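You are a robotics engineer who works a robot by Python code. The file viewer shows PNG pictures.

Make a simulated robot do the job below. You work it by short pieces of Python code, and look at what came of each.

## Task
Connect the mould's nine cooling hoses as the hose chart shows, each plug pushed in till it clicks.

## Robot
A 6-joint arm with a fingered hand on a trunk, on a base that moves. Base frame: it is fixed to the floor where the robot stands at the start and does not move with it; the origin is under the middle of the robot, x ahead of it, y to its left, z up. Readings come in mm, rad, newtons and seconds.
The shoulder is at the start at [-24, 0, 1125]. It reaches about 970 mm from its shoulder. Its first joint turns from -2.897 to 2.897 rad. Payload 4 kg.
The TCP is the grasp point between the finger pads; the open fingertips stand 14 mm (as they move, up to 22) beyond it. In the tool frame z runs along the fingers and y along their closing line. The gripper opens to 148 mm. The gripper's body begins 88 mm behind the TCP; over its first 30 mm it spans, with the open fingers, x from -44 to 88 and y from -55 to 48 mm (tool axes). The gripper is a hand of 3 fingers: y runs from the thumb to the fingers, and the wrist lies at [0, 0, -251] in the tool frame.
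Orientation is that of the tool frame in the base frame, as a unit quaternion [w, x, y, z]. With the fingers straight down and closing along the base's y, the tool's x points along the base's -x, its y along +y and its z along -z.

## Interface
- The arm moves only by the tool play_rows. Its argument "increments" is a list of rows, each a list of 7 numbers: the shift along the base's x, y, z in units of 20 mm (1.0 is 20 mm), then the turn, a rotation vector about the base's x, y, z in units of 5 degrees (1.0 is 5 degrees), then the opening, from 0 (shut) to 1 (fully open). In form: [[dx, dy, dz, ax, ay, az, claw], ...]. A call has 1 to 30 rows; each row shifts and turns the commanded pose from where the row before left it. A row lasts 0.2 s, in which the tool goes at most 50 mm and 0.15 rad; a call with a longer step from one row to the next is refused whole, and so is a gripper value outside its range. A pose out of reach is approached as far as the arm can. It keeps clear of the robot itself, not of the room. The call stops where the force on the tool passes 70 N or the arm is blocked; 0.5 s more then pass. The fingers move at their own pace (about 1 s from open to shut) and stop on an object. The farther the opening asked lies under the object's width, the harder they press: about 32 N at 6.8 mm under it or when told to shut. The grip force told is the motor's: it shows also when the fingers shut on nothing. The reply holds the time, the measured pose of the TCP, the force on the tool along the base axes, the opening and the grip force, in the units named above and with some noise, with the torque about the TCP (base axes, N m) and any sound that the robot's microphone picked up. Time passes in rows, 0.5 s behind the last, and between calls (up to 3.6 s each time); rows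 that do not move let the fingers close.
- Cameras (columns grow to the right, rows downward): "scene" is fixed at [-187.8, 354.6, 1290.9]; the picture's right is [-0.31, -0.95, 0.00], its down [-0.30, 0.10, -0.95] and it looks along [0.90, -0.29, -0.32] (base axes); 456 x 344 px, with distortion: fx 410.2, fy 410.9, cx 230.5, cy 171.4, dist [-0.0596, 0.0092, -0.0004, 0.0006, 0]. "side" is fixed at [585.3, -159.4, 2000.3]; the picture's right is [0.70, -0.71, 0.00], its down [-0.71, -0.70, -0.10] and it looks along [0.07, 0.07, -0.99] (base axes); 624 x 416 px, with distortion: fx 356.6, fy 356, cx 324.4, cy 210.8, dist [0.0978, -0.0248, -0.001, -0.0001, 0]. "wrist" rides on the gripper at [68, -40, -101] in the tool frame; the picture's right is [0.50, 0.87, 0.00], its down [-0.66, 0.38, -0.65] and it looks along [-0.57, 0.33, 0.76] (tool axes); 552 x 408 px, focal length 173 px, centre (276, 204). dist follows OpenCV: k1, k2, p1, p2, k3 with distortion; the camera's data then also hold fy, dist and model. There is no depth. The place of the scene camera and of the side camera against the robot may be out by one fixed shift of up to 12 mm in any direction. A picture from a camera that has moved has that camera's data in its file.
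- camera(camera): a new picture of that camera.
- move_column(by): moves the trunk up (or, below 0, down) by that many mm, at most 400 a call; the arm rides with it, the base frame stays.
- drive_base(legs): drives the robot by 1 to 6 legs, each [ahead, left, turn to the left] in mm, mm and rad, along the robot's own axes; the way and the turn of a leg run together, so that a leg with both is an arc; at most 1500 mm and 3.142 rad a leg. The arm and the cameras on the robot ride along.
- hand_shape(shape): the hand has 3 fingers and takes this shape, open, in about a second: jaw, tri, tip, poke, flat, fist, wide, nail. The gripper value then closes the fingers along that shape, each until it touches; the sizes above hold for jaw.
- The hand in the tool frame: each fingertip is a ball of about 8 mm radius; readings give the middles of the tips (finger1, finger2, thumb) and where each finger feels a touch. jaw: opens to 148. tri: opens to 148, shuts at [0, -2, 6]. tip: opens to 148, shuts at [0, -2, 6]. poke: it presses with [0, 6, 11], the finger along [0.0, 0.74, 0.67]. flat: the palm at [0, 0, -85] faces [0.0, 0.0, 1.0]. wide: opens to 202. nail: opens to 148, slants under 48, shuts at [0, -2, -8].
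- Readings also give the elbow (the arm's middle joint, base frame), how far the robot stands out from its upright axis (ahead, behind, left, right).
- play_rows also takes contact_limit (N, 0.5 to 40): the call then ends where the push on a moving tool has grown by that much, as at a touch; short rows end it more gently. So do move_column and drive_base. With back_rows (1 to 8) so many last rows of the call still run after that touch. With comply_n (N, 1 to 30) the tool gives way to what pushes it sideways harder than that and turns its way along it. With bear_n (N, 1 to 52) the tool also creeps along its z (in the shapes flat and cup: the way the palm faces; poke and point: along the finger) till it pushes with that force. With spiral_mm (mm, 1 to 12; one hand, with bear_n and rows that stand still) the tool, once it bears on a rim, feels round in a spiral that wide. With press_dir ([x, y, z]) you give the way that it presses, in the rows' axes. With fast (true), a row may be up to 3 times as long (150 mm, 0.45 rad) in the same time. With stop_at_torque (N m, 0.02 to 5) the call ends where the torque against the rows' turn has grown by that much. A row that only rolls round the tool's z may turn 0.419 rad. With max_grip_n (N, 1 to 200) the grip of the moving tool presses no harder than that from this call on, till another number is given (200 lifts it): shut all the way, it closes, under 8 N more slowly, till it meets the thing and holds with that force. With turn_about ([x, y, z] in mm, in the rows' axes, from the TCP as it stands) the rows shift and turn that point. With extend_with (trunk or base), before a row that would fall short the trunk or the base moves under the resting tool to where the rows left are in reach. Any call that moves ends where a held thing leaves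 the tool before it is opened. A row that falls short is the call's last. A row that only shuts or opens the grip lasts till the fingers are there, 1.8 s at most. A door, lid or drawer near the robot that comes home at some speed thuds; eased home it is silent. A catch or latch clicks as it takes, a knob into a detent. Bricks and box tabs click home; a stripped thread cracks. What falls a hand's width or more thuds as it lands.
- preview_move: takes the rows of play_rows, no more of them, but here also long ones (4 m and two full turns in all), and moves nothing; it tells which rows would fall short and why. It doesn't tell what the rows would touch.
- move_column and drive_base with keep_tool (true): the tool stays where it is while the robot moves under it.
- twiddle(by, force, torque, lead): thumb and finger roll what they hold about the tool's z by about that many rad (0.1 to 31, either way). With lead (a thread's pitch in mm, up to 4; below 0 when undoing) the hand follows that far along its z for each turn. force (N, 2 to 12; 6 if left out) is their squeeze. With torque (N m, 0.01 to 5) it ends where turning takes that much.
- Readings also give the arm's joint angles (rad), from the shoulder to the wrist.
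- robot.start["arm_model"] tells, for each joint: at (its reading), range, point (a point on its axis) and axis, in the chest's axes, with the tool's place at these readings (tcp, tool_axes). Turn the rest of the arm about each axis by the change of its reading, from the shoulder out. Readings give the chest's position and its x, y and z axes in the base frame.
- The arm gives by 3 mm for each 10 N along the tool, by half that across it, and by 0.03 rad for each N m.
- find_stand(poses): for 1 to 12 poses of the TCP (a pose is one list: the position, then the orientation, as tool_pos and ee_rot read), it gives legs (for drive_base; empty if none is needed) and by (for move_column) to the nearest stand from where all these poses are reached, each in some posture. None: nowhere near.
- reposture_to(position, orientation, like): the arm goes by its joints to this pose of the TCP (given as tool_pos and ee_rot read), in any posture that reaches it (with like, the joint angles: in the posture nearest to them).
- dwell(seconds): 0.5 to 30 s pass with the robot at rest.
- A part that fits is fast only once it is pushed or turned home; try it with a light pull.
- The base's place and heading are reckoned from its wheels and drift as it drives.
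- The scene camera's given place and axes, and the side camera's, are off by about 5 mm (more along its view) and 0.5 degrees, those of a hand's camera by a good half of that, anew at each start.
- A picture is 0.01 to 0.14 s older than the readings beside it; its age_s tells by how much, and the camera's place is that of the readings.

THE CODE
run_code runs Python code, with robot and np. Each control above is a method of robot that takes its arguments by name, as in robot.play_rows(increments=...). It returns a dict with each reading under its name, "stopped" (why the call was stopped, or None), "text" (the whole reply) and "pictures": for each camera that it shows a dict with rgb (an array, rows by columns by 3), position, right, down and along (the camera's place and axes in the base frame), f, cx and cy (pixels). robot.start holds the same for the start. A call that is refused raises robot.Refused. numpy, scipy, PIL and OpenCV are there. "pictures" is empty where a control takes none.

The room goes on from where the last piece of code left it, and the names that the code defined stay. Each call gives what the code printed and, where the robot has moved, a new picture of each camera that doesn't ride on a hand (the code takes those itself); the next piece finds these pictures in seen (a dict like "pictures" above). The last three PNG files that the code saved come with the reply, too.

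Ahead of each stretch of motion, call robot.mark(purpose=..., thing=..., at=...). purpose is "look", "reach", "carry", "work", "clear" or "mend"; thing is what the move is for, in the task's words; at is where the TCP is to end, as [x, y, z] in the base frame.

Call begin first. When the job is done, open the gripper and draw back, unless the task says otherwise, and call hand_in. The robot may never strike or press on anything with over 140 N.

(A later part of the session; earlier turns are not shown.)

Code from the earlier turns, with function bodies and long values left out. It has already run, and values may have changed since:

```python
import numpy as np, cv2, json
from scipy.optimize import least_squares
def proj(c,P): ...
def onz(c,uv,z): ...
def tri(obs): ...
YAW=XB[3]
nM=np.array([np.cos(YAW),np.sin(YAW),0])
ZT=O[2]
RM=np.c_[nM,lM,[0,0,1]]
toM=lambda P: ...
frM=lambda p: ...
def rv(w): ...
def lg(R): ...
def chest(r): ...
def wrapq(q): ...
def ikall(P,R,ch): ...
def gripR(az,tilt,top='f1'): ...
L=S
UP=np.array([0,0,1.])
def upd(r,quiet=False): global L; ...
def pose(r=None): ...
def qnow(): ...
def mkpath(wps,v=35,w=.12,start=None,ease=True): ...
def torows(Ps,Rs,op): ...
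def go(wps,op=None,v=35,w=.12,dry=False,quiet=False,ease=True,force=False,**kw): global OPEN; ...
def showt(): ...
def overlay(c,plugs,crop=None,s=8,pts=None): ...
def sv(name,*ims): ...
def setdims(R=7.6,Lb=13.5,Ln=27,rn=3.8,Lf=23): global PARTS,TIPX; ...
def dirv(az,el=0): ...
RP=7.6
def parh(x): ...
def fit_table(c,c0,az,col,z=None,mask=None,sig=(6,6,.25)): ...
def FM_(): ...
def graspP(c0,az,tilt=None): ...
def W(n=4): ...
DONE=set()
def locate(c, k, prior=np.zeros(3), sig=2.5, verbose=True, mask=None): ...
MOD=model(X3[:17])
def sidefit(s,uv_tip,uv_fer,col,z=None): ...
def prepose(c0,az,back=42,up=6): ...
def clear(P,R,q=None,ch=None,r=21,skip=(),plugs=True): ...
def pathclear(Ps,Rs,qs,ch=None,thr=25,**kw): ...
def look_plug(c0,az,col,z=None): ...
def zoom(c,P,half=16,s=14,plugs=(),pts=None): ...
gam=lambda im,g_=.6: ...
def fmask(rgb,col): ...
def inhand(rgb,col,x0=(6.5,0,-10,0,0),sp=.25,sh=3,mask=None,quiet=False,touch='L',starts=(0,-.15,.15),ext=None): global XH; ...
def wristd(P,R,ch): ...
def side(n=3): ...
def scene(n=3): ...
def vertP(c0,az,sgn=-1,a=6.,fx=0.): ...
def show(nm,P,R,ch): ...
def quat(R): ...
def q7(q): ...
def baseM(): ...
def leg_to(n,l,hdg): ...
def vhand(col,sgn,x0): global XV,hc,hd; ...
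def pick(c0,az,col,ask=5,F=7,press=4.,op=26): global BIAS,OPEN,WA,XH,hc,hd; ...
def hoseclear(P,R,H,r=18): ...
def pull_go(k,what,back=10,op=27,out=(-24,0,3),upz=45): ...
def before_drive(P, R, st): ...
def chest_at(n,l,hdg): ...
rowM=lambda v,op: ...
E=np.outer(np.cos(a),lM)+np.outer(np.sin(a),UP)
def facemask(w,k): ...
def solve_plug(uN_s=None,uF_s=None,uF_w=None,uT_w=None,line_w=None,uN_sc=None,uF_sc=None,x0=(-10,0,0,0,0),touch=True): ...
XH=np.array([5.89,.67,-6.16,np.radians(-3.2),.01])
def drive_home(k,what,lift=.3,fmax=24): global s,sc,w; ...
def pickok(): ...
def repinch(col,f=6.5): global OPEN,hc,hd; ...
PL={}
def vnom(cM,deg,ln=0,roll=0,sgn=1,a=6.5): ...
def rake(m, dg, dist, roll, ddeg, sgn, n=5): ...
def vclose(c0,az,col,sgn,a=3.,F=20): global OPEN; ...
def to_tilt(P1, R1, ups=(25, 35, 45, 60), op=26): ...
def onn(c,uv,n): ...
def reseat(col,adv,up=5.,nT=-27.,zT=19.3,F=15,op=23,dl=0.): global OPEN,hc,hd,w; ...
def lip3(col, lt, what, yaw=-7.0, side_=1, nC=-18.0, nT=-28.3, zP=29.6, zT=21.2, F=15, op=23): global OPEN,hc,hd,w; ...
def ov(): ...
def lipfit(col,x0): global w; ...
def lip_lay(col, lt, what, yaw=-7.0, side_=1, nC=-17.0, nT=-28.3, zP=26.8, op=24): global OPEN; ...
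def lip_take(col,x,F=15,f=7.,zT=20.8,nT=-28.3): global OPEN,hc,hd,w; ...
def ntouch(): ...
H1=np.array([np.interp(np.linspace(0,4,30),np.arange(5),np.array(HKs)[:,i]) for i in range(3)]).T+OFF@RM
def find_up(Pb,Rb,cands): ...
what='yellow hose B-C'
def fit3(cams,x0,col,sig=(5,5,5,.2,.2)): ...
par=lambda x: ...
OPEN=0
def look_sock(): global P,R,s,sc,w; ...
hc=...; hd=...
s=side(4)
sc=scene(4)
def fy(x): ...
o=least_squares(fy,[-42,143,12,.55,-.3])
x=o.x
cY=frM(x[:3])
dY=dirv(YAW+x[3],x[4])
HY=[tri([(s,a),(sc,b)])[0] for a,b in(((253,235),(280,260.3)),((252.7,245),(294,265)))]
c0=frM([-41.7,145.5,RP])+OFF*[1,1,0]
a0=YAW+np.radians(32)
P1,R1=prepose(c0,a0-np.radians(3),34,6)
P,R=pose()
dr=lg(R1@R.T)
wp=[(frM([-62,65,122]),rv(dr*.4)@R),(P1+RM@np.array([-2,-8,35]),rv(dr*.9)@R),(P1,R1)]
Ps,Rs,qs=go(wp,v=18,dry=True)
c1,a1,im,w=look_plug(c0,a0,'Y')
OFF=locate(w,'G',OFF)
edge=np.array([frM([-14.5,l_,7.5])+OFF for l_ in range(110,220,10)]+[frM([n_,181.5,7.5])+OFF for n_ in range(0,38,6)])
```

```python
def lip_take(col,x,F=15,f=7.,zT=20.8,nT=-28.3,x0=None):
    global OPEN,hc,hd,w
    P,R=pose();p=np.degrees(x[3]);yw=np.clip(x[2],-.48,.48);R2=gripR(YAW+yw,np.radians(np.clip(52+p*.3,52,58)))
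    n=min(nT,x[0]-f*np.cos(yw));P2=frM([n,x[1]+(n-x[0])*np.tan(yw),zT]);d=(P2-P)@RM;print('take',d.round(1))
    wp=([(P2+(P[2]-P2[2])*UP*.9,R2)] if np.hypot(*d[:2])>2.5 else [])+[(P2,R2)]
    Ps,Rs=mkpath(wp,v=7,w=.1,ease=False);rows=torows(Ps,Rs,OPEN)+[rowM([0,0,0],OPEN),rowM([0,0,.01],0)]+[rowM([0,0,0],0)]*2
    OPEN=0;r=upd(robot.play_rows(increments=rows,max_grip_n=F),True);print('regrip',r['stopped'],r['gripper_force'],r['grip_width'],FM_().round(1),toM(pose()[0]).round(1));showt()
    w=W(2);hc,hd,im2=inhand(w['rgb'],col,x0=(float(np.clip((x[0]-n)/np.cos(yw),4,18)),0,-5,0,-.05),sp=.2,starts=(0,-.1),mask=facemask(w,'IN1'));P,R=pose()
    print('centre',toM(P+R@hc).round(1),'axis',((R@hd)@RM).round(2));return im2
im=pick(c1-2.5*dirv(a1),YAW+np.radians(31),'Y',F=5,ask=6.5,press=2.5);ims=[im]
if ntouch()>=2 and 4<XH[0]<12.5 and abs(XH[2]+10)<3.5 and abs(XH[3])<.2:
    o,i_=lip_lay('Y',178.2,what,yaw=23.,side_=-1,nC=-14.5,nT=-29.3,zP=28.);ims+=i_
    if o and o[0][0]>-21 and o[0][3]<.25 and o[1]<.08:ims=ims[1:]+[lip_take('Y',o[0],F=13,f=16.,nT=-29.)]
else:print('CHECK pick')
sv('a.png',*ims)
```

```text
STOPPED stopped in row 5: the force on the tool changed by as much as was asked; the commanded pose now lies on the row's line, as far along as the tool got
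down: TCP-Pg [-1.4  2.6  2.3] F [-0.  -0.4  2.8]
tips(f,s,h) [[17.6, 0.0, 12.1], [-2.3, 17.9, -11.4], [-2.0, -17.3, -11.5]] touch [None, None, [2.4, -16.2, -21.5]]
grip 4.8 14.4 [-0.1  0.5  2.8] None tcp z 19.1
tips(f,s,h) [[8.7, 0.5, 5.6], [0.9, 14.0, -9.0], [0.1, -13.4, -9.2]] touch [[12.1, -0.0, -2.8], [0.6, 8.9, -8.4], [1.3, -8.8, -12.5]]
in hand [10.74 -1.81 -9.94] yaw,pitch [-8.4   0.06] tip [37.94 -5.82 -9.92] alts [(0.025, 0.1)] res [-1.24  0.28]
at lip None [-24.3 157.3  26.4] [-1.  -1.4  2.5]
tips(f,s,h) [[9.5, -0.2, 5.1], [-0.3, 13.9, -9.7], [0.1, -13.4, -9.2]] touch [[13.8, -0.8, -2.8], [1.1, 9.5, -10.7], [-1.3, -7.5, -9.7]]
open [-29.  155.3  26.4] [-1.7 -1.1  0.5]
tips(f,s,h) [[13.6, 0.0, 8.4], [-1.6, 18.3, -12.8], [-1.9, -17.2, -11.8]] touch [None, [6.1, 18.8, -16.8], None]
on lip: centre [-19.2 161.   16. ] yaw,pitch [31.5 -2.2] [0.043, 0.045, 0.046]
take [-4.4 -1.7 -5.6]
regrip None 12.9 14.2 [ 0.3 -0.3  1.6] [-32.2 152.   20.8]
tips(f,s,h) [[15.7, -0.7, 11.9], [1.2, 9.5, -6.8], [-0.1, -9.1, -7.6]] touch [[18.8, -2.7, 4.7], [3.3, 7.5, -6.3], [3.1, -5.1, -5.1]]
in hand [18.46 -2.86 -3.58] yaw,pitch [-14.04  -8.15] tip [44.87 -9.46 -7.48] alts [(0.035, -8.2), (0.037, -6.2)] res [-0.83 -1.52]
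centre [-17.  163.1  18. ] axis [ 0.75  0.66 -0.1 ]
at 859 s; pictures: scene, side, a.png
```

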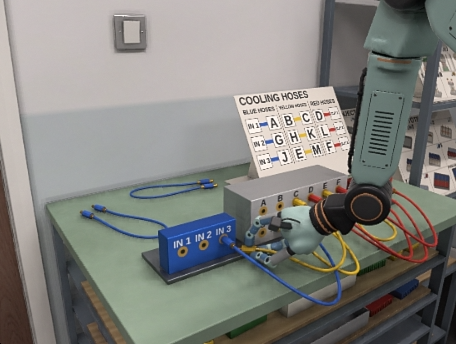

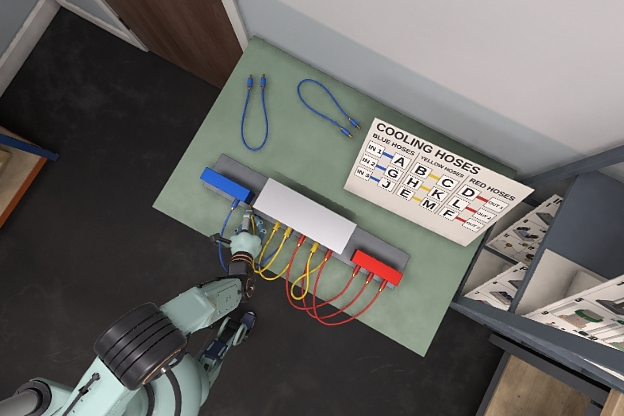

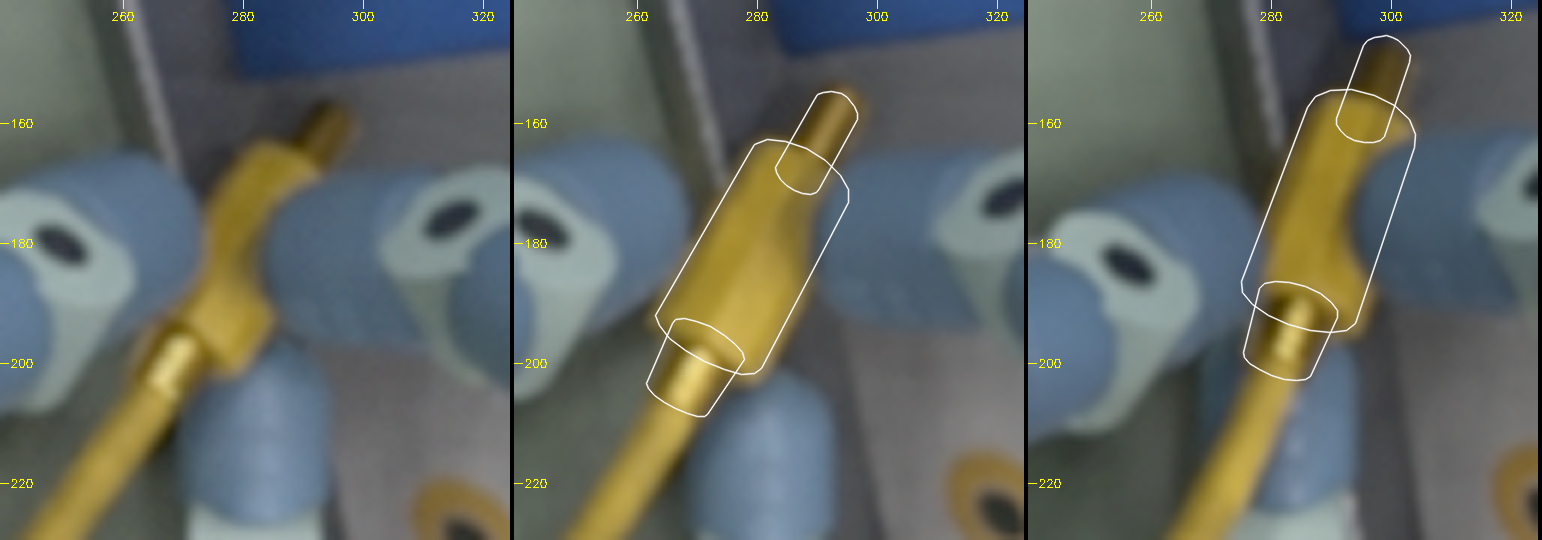

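```python
k='B';P,R=pose()
hcp,hdp=parh([18.2,-2,-5.5,np.radians(-9),np.radians(-20)])
Ri=gripR(YAW+np.radians(-7),np.radians(68));Pi=MOD[k]+OFF-14*nM+1.5*UP-Ri@(hcp+TIPX*hdp);print(toM(Pi),(Ri@hdp)@RM)
robot.mark(purpose='carry',thing=what+', plug to B',at=list(map(float,Pi)))
dr=lg(Ri@R.T)
wp=[(P+RM@np.array([-6,-5,9]),rv(dr*.08)@R),(P+RM@np.array([-20,-20,40]),rv(dr*.4)@R),(Pi+RM@np.array([-2,25,-2]),rv(dr*.85)@R),(Pi,Ri)]
Ps,Rs,qs=go(wp,v=11,w=.08,dry=True);pathclear(Ps,Rs,qs,r=13,thr=15)
r=go(wp,v=11,w=.08,quiet=True);print(r['stopped'],FM_(),r['grip_width'],r['gripper_force']);showt()
w=W(3);hc,hd,im=inhand(w['rgb'],'Y',x0=(18,-2,-5.5,-.1,-.33),sp=.15,sh=1.5,starts=(0,),touch=None);look_sock()
```

```text
[-62.1   68.67  85.99] [ 1.    0.03 -0.04]
rows 13 ikerr 0.0001 margin 0.15 maxstep 0.08 minJ6 0.85 qend [ 0.41  0.78  2.4  -0.13 -1.29  1.06]
clear {'plate': (3.3, 'sph10', 'row0'), 'table': (4.1, 'sph11', 'row0'), 'plugH': (12.3, 'sph16', 'row0')}
None [ 0.35 -0.21 -0.1 ] 14.1 9.2
tips(f,s,h) [[15.2, -1.0, 10.0], [0.2, 9.9, -8.2], [-0.1, -9.1, -7.6]] touch [[13.5, -1.1, 4.7], [2.9, 6.5, -5.7], [2.5, -6.6, -4.5]]
in hand [17.14 -4.45 -3.46] yaw,pitch [-47.    16.91] tip [ 35.08 -23.69   4.54] alts [(0.125, 16.9)] res []
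[-27.84  19.79  16.65] [0.61 0.63 0.48]
model: top nose [[266.2, 226.4], [270.4, 237.7]] scene [[284.0, 206.5], [300.4, 216.1]] wrist [[283.3, 194.8], [297.2, 137.4]]
at 864 s; pictures: scene, side, b.png
```

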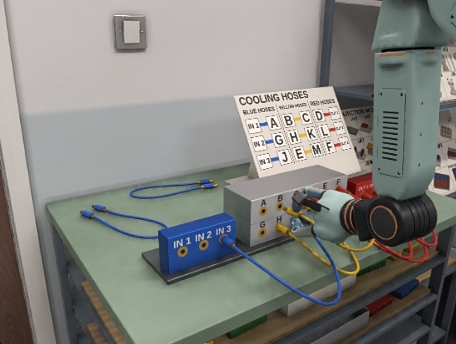

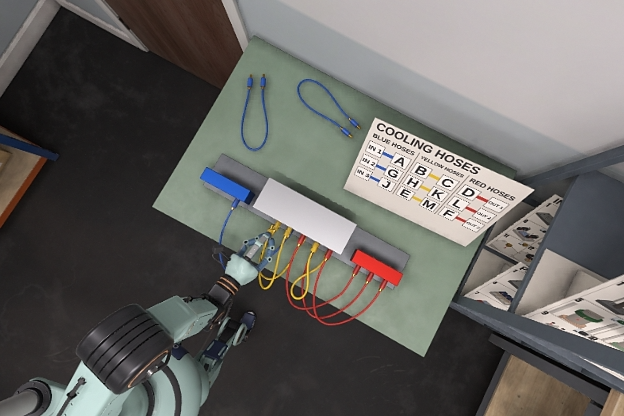

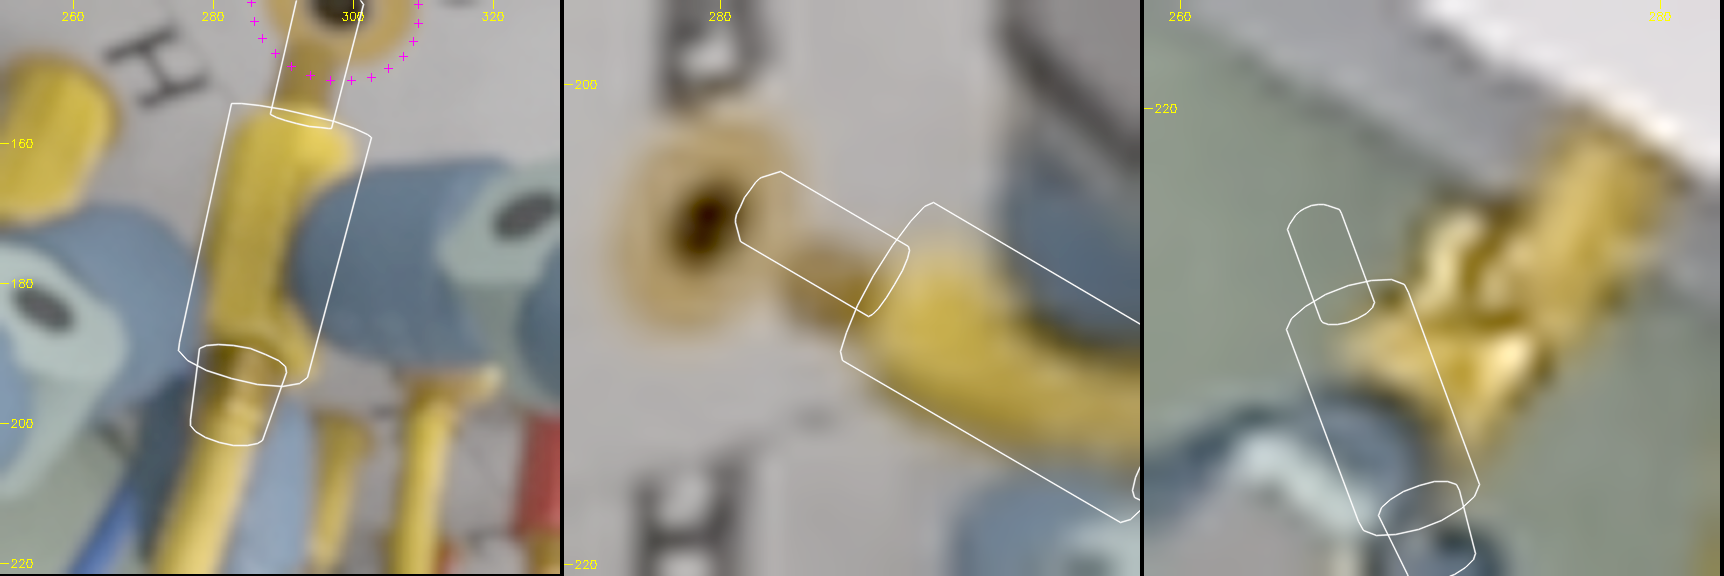

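```python
OFF=locate(w,k,OFF)
hc,hd=solve_plug(uN_s=(271.7,226.4),uF_w=(283.3,195),uT_w=(293.7,147.8),uN_sc=(284.8,208.6),x0=(-15,3,0,.12,0),touch=False)
P,R=pose();pl=[(P+R@hc-OFF,R@hd)]
sv('b.png',gam(overlay(w,[(P+R@hc,R@hd)],(250,125,330,212),7,proj(w,MOD[k]+OFF+10.5*E)),.55),gam(zoom(sc,MOD[k]-32*nM,16,18,plugs=pl),.6),gam(zoom(s,MOD[k]-34*nM,14,20,plugs=pl),.7))
```

```text
rings [('A', [1.8, 2.0], np.float64(9.97), 48), ('B', [2.0, 2.1], np.float64(9.97), 42), ('G', [1.6, 2.3], np.float64(9.97), 48)] off M [-0.61  1.47  1.57] res 0.4 dP [-0.21 -1.41  0.07]
tip [-17.4   5.1   3.1] yaw,pitch [10.9  4.4] res [-0.3 -1.1  0.2 -0.3  0.7 -0.7  2.   0.9] sd [0.6 0.6 0.5]
in hand [18.  -2.6 -5.7] [ 0.93 -0.31 -0.22]
at 864 s; pictures: b.png
```

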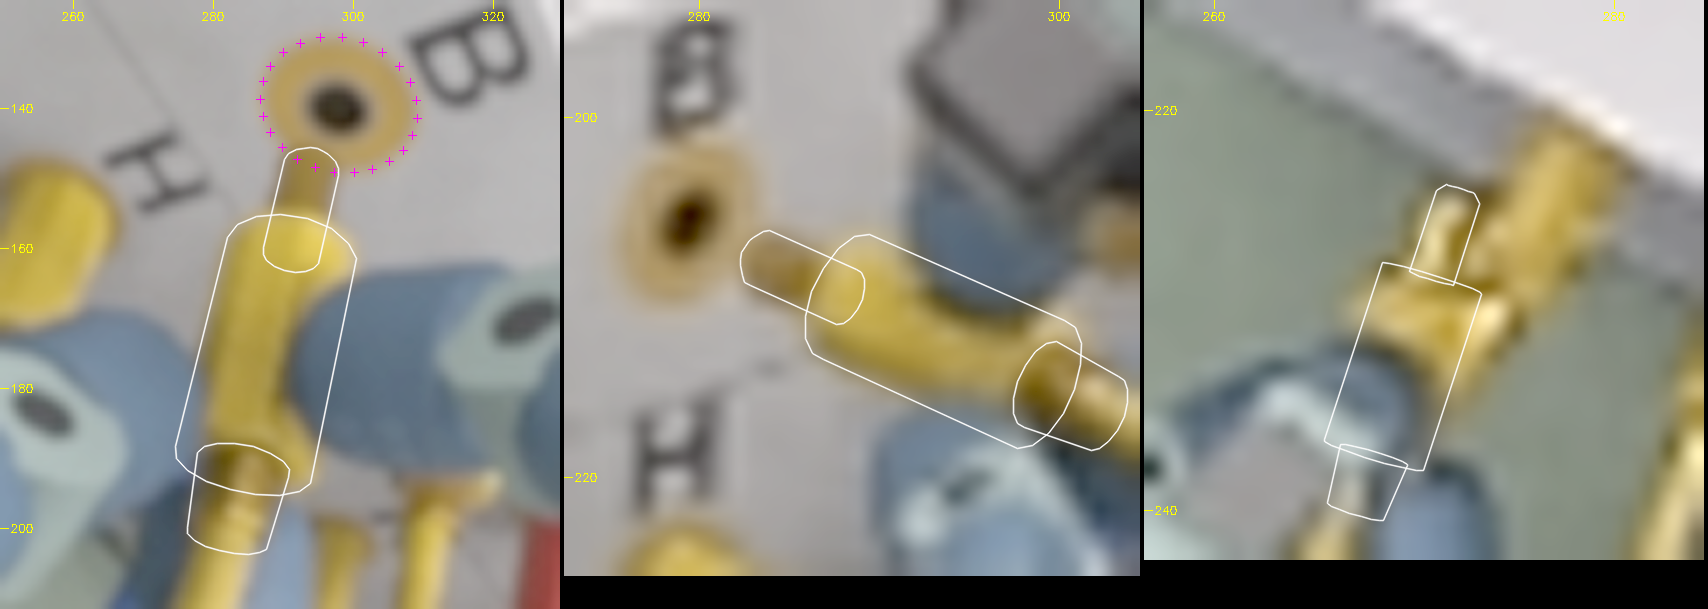

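```python
def square(gap=7,fr=.9,lift=.5):
    P,R=pose();a_=np.cross(R@hd,nM);R1=rv(a_*fr)@R;P1=MOD[k]+OFF+lift*UP-gap*nM-R1@(hc+TIPX*hd)
    Ps,Rs,qs=go([(P1,R1)],v=5,w=.05,dry=True);pathclear(Ps,Rs,qs,r=13,thr=8)
    r=go([(P1,R1)],v=5,w=.05,quiet=True,ease=False);print(r['stopped'],FM_());showt();look_sock()
square()
```

```text
rows 6 ikerr 0.0000 margin 0.16 maxstep 0.07 minJ6 1.14 qend [ 0.27  0.72  2.38  0.18 -1.14  1.06]
clear {}
None [ 0.65  0.74 -0.6 ]
tips(f,s,h) [[14.7, -0.3, 10.3], [0.7, 10.0, -6.6], [-0.1, -9.1, -7.6]] touch [[13.6, -1.1, 4.7], [2.6, 5.1, -3.9], [2.9, -4.6, -4.6]]
[-7.12 -0.17 -1.19] [1.   0.03 0.01]
model: top nose [[274.7, 223.9], [268.6, 235.5]] scene [[283.6, 208.4], [296.7, 214.8]] wrist [[283.4, 194.8], [294.2, 147.3]]
at 869 s; pictures: scene, side, b.png
```

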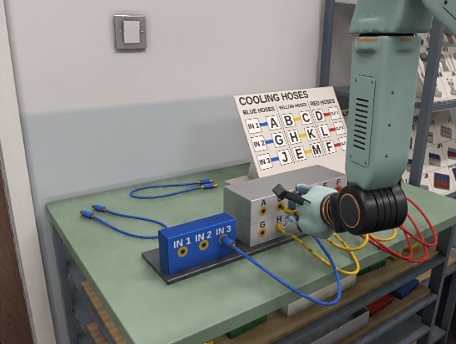

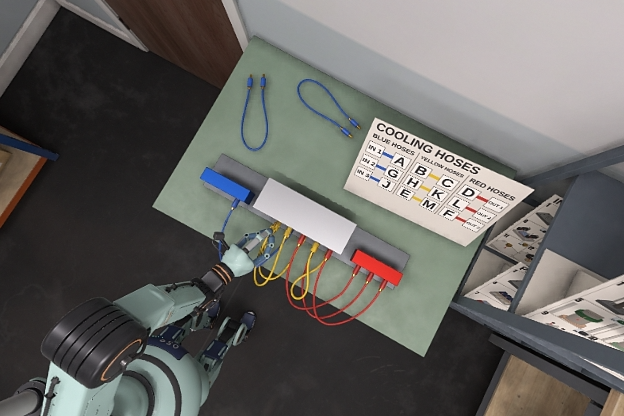

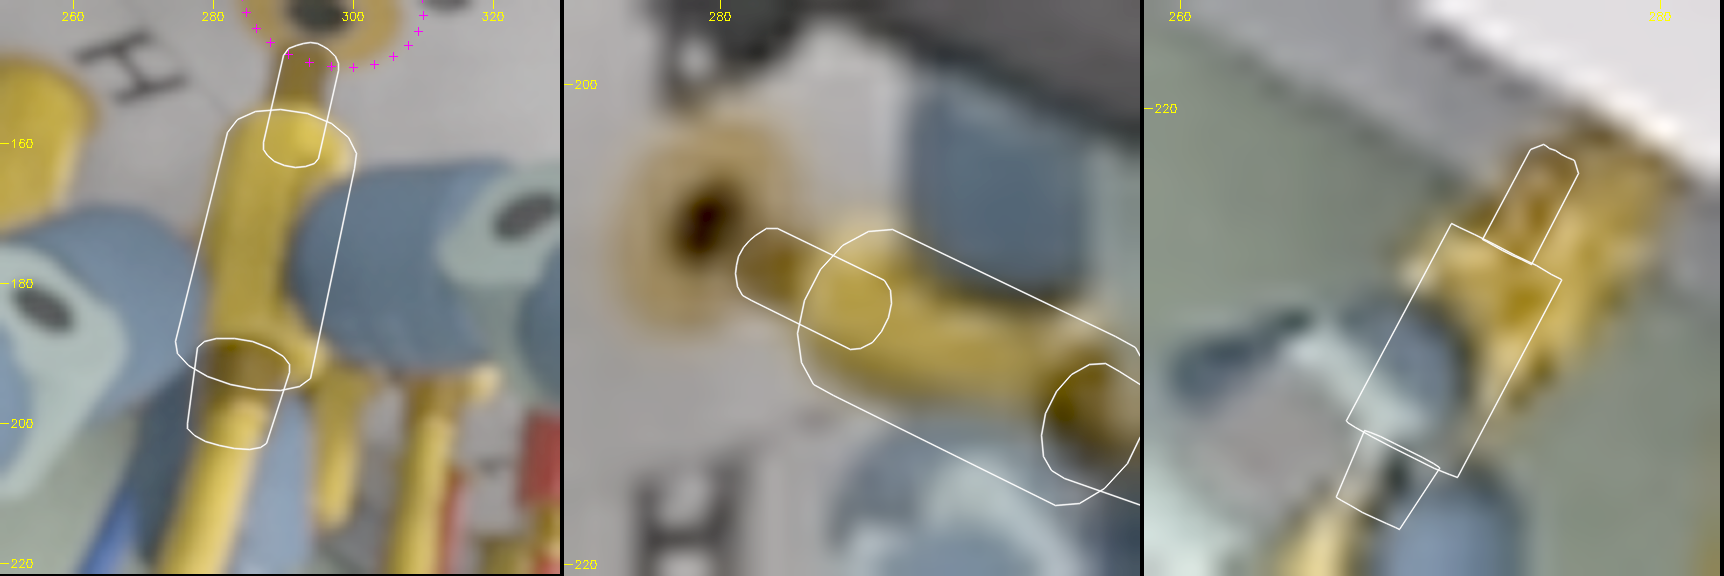

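```python
OFF=locate(w,k,OFF)
hc,hd=solve_plug(uN_s=(274.1,224.0),uF_w=(282.8,194.8),uT_w=(292.7,146.7),uN_sc=(283.4,207.9),uF_sc=(296.6,214.3),x0=(-7,0,-1,.03,0),touch=False)
snap=drive_home(k,what,lift=.4,fmax=22);print(snap)
```

```text
rings [('A', [1.3, -0.6], np.float64(10.07), 48), ('B', [1.1, -0.5], np.float64(10.04), 42), ('G', [1.0, -0.9], np.float64(10.08), 48)] off M [-0.97  1.41 -0.25] res 0.6 dP [-0.21 -1.11  3.04]
tip [-7.7  1.4  0.4] yaw,pitch [ 2.1 -0.2] res [ 0.1 -1.  -0.3  0.6  0.2  0.5 -0.3  0.1 -0.2 -0.6] sd [0.5 0.6 0.5]
in hand [16.8 -3.6 -5.4] [ 0.92 -0.32 -0.23]
STOPPED stopped in row 7: the force on the tool changed by as much as was asked; the commanded pose now lies on the row's line, as far along as the tool got
in [6.3 1.1 1.5] [-1.9  0.5 -1. ] [] 12.7
0 [9.8 0.7 2.6] [-11.2   1.   -0.4] [] 12.8
1 [9.9 2.1 2.9] [-16.5   0.1   0.4] [] 12.7
2 [13.8  1.6  1.6] [-15.6  -0.5  -1.6] ['heard: snap'] 13.3
tips(f,s,h) [[14.5, 1.2, 10.6], [-0.7, 9.9, -9.0], [-0.1, -9.1, -7.6]] touch [[14.5, -0.9, 2.8], [3.4, 6.8, -6.3], [1.5, -5.0, -5.3]]
True
at 873 s; pictures: scene, side, b.png
```

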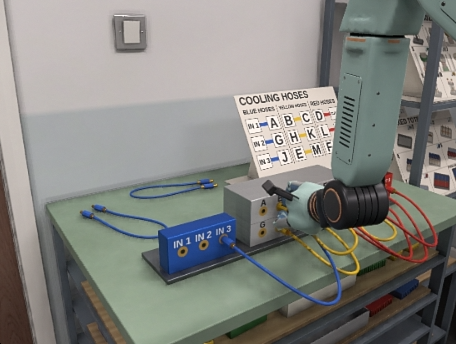

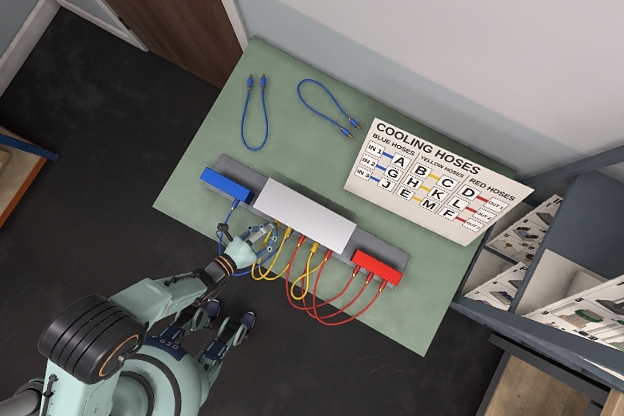

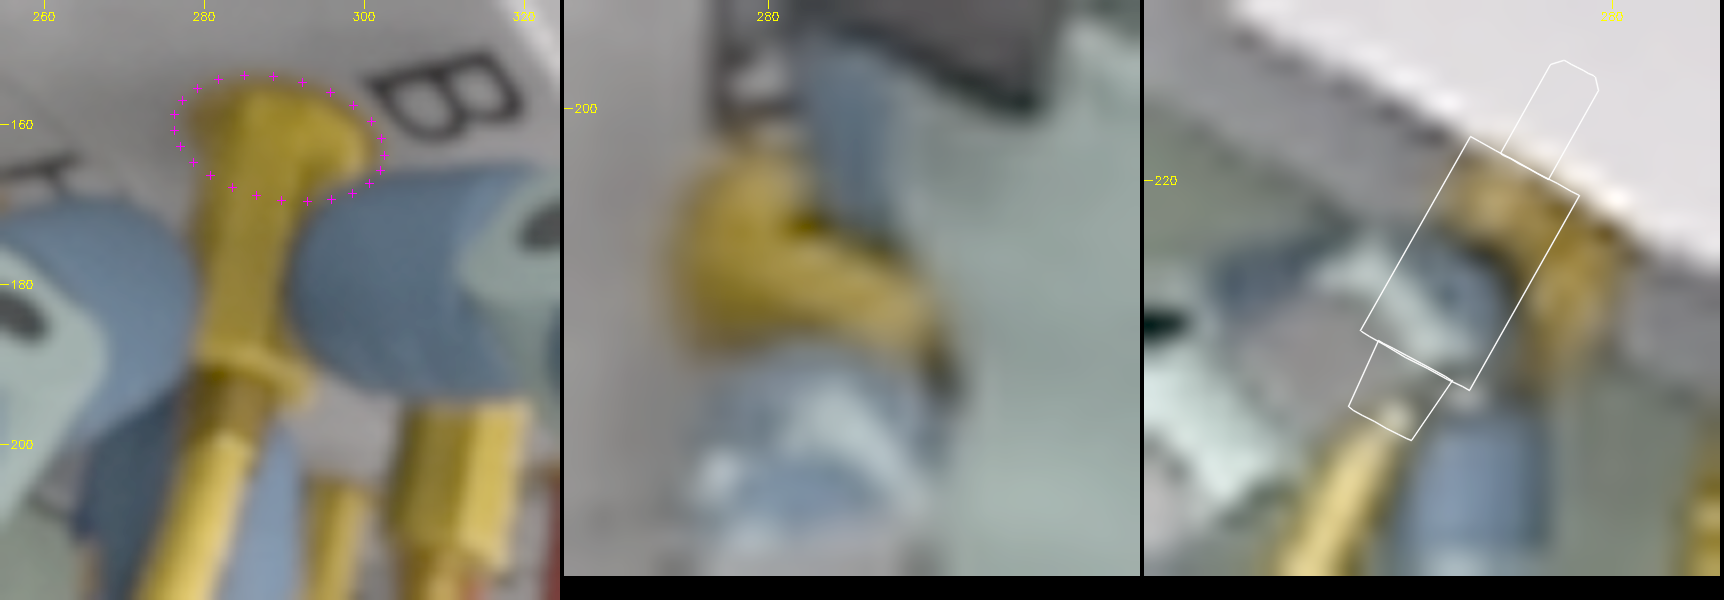

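```python
DONE.add('B')
im=pull_go('B',what,11,op=26,out=(-14,0,3),upz=45)
s=side(5);sc=scene(4)
for nm,a,b,col in (('Ba1',(250.5,74),(249,87),'B'),('Ba2',(263.3,73.5),(262.3,87),'B'),('Bc1',(351,136.5),(341,127.3),'B'),('Bc2',(359.5,128),(349.3,118.5),'B')):
    print(nm,end=' ');PL[nm]=sidefit(s,a,b,col)
sv('b.png',im,gam(overlay(sc,[],(220,180,370,320),4),.7),gam(overlay(s,[(PL[j][0],dirv(PL[j][1])) for j in('Ba1','Ba2','Bc1','Bc2')],(230,60,380,200),5),.8))
```

```text
pull [-33.1   2.6   3.4] [ 4.  -0.3 -2.1] []
Ba1 side fit M [350.78 376.92   7.6 ] dir 25.0 err 0.22
Ba2 side fit M [373.24 341.01   7.6 ] dir 26.4 err 0.21
Bc1 side fit M [358.42  25.97   7.6 ] dir -101.6 err 0.32
Bc2 side fit M [397.61  15.84   7.6 ] dir -104.6 err 0.31
at 877 s; pictures: scene, side, b.png
```

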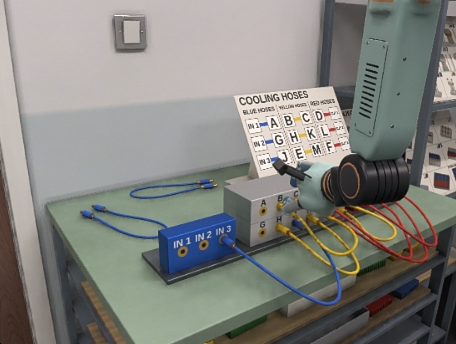

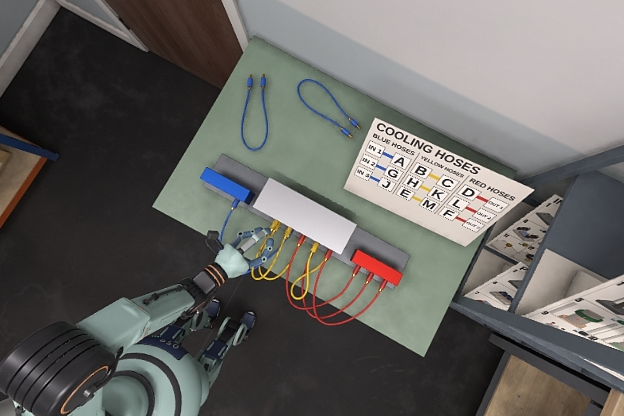

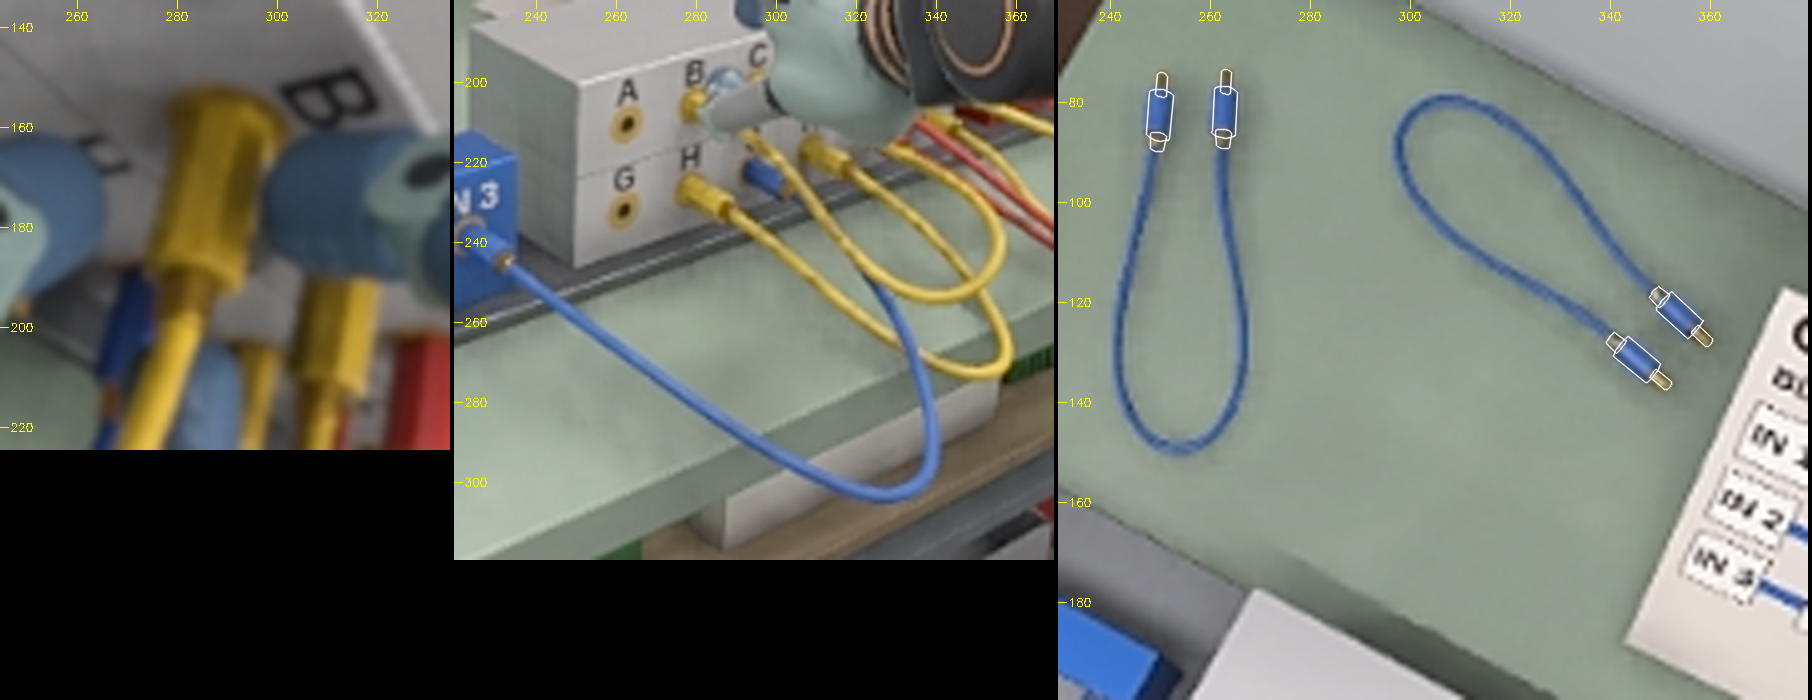

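```python
OFF=RM@np.array([-1.2,1.2,1.5])
c0,a0=PL['Bc1'];c0=c0+OFF*[1,1,0];m=toM(c0);dg=-103.
S1=(-384,70,9.5);ch1=chest_at(*S1)
sc=scene(4);print('rear foot of chart',toM(onz(sc,(243.5,177.3),ZT)),'front foot',toM(onz(s,(343,188),ZT)))
for ro in (9,10.5,12):
    p=vnom([m[0],m[1],12],dg,0,ro,-1);show('ro%.0f'%ro,*p,ch1);q=[q for q in ikall(*p,ch1) if q[4]>0]
    if q:print({k_:(round(float(v[0]),1),v[1]) for k_,v in clear(*p,q[0],ch1,r=23).items() if v[0]<40})
for nm,p in (('raked',vnom([m[0]-48,m[1]+12,8],-116,0,0,-1)),('l1',vnom([290,70,60],-110,4,0,-1)),('l2',vnom([265,140,200],-80,20,0,-1)),('l3',vnom([240,200,350],-45,30,0,-1)),('l4',vnom([215,230,490],-10,30,0,-1)),('l5',vnom([190,260,594],0,30,0,-1))):show(nm,*p,ch1)
Pl,Rl=vnom([m[0]-10,m[1]+40,130],dg,0,12,-1);Pb,Rb=before_drive(Pl,Rl,S1);print(toM(Pb))
q1=find_up(Pb+45*UP,Rb,[([-45,85,225],55,-20),([-35,95,240],55,-20)])
```

```text
rear foot of chart [ 380.16 -117.17    0.  ] front foot [192.72 -55.78  -0.  ]
ro9 d 720 [([0.21, 1.36, 0.42, -0.02, 1.14, 0.19], np.float64(0.38)), ([0.21, 1.36, 0.42, 3.13, -1.14, -2.95], np.float64(-0.26))]
{'table': (4.5, 21), 'chart': (24.5, 34)}
ro10 d 714 [([0.21, 1.3, 0.55, -0.02, 1.05, 0.19], np.float64(0.51)), ([0.21, 1.29, 0.55, 3.12, -1.05, -2.95], np.float64(-0.26))]
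{'table': (3.9, 21), 'chart': (27.1, 34)}
ro12 d 707 [([0.21, 1.25, 0.64, -0.03, 0.97, 0.2], np.float64(0.61)), ([0.21, 1.25, 0.64, 3.11, -0.97, -2.94], np.float64(-0.25))]
{'table': (3.4, 21), 'chart': (30.0, 34)}
raked d 711 [([0.21, 1.28, 0.59, 0.02, 1.2, 0.4], np.float64(0.56)), ([0.21, 1.28, 0.59, -3.13, -1.2, -2.74], np.float64(-0.26))]
l1 d 696 [([0.14, 1.12, 0.76, -0.06, 1.21, 0.39], np.float64(0.73)), ([0.14, 1.12, 0.77, 3.08, -1.21, -2.75], np.float64(-0.22))]
l2 d 683 [([-0.08, 0.88, 0.89, -0.36, 1.35, 0.16], np.float64(0.66)), ([-0.08, 0.87, 0.89, 2.78, -1.35, -2.99], np.float64(0.02))]
l3 d 650 [([-0.24, 0.54, 1.12, -0.53, 1.24, -0.25], np.float64(0.77)), ([-0.24, 0.54, 1.13, 2.61, -1.24, 2.89], np.float64(0.11))]
l4 d 660 [([-0.22, 0.33, 1.06, -0.3, 1.24, -0.98], np.float64(0.77)), ([-0.22, 0.33, 1.06, 2.84, -1.24, 2.16], np.float64(0.02))]
l5 d 712 [([-0.27, 0.43, 0.58, -0.23, 1.58, -1.21], np.float64(0.42)), ([-0.27, 0.43, 0.58, 2.92, -1.58, 1.94], np.float64(-0.05))]
[151.2  175.3  137.22]
[-45, 85, 225] 55 -20 True [ 0.23  0.24  2.32  0.51 -0.48  0.77] dev 17 sink 0 clear {}
[-35, 95, 240] 55 -20 True [ 0.2   0.22  2.28  0.63 -0.43  0.66] dev 35 sink 0 clear {}
at 877 s; pictures: none, as the robot has not moved
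```

```python
what='blue hose IN2-G';COL='B'
robot.mark(purpose='reach',thing=what+', first plug',at=list(map(float,frM([m[0],m[1],16]))))
r=go([(frM([-45,85,225]),gripR(YAW+np.radians(-20),np.radians(55)))],op=32/148,v=32,quiet=True)
r=upd(robot.reposture_to(position=list(map(float,Pb+45*UP)),orientation=quat(Rb),like=q7(q1)),True);print(r['stopped'],qnow(),toM(pose()[0]),FM_())
r=upd(robot.drive_base(legs=[leg_to(*S1)]),True);print(r['stopped'],baseM(),toM(pose()[0]),r['grip_width'])
r=go([vnom([m[0]-6,m[1]+22,75],dg,0,11.5,-1)],v=28,quiet=True)
c1,a1,im,w=look_plug(c0,a0,'B')
rear=np.array([frM(np.array([343,-46,268])*t+np.array([395,-46,0])*(1-t))+OFF for t in np.linspace(0,1,12)]+[frM(np.array([343,-46,268])*t+np.array([191,-52,0])*(1-t))+OFF for t in np.linspace(0,1,12)])
sv('b.png',im,gam(overlay(w,[],(120,60,440,400),3,proj(w,rear[(rear-w['position'])@w['along']>20])),.8))
```

```text
None [ 0.15  0.98  0.72 -0.04  1.17  0.26] [152.01 174.86 182.63] [-0.6   0.08 -0.3 ]
None [-385.1    67.01    9.18] [347.98  64.74 182.13] 31.6
wrist fit M [355.05  26.87   7.6 ] dir -101.7 moved [-2.2 -0.3  0. ] err 0.346 dP [-0.4  -1.84  2.14]
at 885 s; pictures: scene, side, b.png
```

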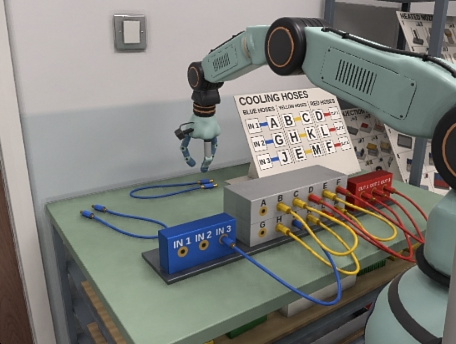

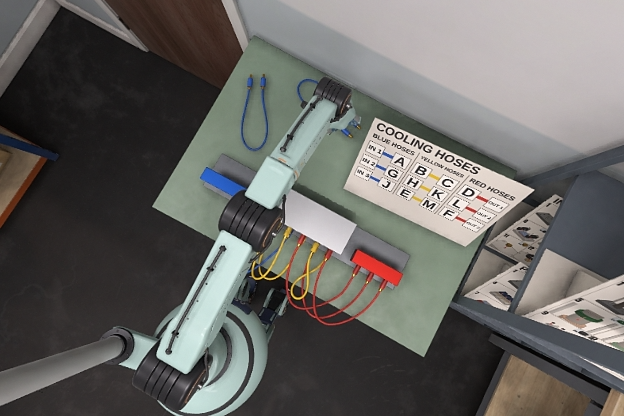

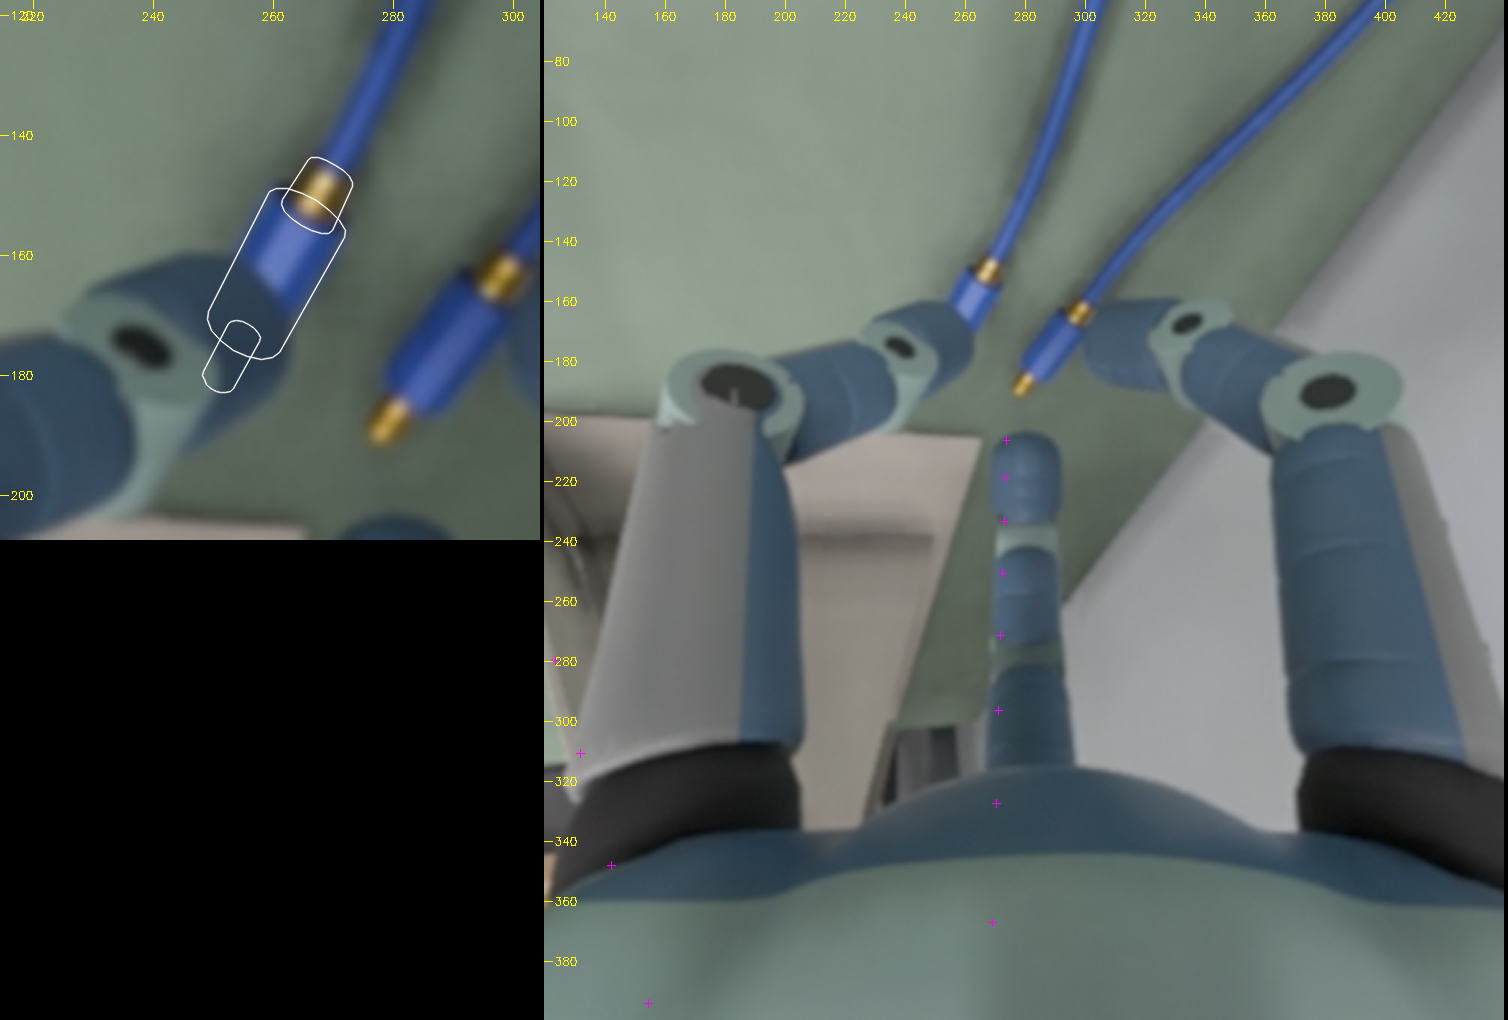

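```python
m=toM(c1);dg=-102.5;sg=-1;ro=10.5
print([round(wristd(*vnom([m[0],m[1],z],dg,0,ro,sg,5.9),chest(L))) for z in(30,12)])
r=go([vnom([m[0]-1,m[1]+3,36],dg,0,ro+.5,sg,5.9),vnom([m[0],m[1],21],dg,0,ro,sg,5.9)],v=14,quiet=True)
r=go([vnom([m[0],m[1],6],dg,0,ro,sg,5.9)],v=3,ease=False,contact_limit=3,quiet=True);P,R=pose();th=np.array(L['fingertips'][2]);zt=(P+R@th)[2];print('thumb z',zt-ZT,FM_(),L.get('touch'))
i0=gam(overlay(W(1),[],(235,140,325,230),6),.8)
def rk(t,dist=46,dd=-13):
    a=np.radians(dg+dd*t/2+90);u=-np.array([np.cos(a),np.sin(a)]);P_,R_=vnom(np.r_[m[:2]+u*dist*t,10],dg+dd*t,0,ro*(1-t),sg,5.9);P_[2]+=zt+.8-(P_+R_@th)[2];return P_,R_
wp=[rk(t) for t in(.08,.35,.7,1)];print([round(wristd(*p,chest(L))) for p in wp])
r=go(wp,v=5,w=.03,ease=False,contact_limit=6,quiet=True);print(r['stopped'],toM(pose()[0]).round(1),FM_().round(1),L.get('touch'))
w=W(3);P,R=pose();a2=YAW+np.radians(dg-13);c2=P+R@np.array([0,0,6.]);c2[2]=ZT+RP
c3,a3,e=fit_table(w,c2,a2,'B',mask=fmask(w['rgb'],'B'),sig=(4,4,.15));print(toM(c3),np.degrees(wrapq(a3-YAW)),e,'in tool',R.T@(c3-P))
sv('b.png',i0,gam(overlay(w,[(c3,dirv(a3))],(235,140,325,230),6),.8))
```

```text
[709, 710]
STOPPED stopped in row 6: the force on the tool changed by as much as was asked; the commanded pose now lies on the row's line, as far along as the tool got
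thumb z 7.826249844903941 [-0.06 -0.19  0.4 ] [None, None, [1.8, -26.0, 15.4]]
[710, 711, 712, 712]
None [317.7  38.1  14.7] [-0.1 -0.1  0. ] None
[316.95  39.21   7.6 ] -117.70759694241033 0.15385321523734602 in tool [ 0.61 -1.09  7.14]
at 891 s; pictures: scene, side, b.png
```

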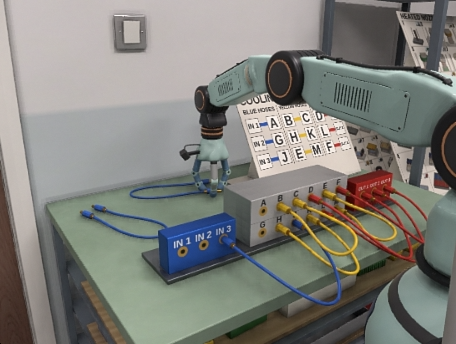

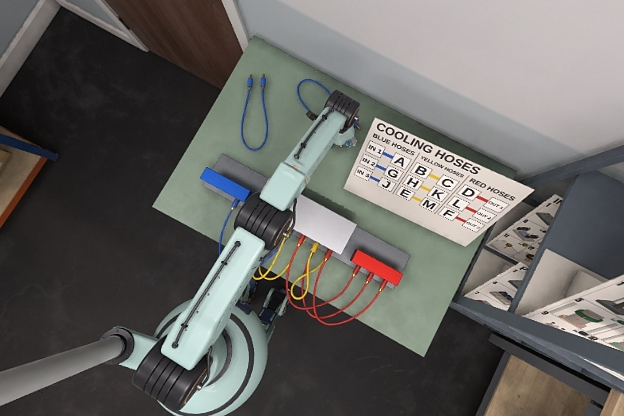

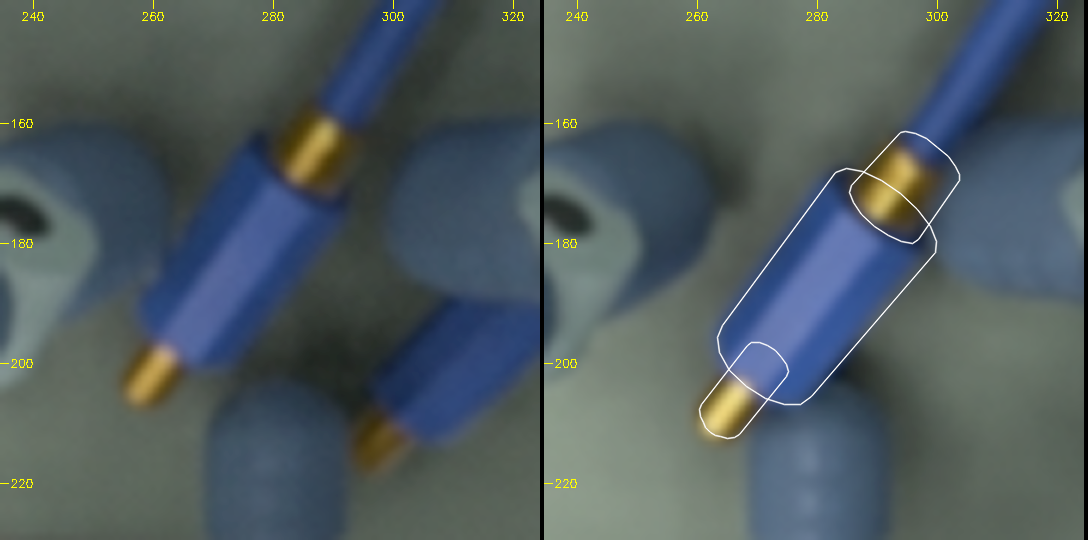

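```python
def vclose(c0,az,col,sgn,a=3.,F=20,fx=0.):
    global OPEN
    Pg,Rg=vertP(c0,az,sgn,a,fx);print(round(wristd(Pg,Rg,chest(L))))
    r=go([(Pg+1.5*UP,Rg),(Pg-6*UP,Rg)],v=4,ease=False,contact_limit=4,quiet=True)
    print('down',((pose()[0]-Pg)@RM).round(1),FM_().round(1),L.get('touch'))
    OPEN=0;r=upd(robot.play_rows(increments=[[0,0,-.04,0,0,0,0]]+[[0,0,0,0,0,0,0]]*3,max_grip_n=F),True)
    print('grip',r['gripper_force'],r['grip_width'],FM_().round(1),L['fingertips'],L.get('touch'))
    return vhand(col,sgn,[sgn*fx,-6,6,0,0])
im,w=vclose(c3,a3,'B',-1,a=3.5,fx=4.)
sv('b.png',im);c=toM(pose()[0]+pose()[1]@hc);print(c)
```

```text
717
STOPPED stopped in row 4: the force on the tool changed by as much as was asked; the commanded pose now lies on the row's line, as far along as the tool got
down [0.6 0.4 0.8] [0.5 0.  1.2] [None, None, [0.7, -26.3, 14.6]]
grip 14.9 21.0 [-0.3 -0.3  2. ] [[10.5, 8.9, 3.5], [-6.9, 6.4, 1.1], [-0.1, -18.3, 5.0]] [[6.0, 5.2, 4.7], [-4.6, 2.2, 2.5], [-1.3, -12.8, 7.0]]
in hand [-8.43 -5.06 10.64] [-17.25   1.85] e 0.054
[313.83  36.52   3.49]
at 894 s; pictures: scene, side, b.png
```

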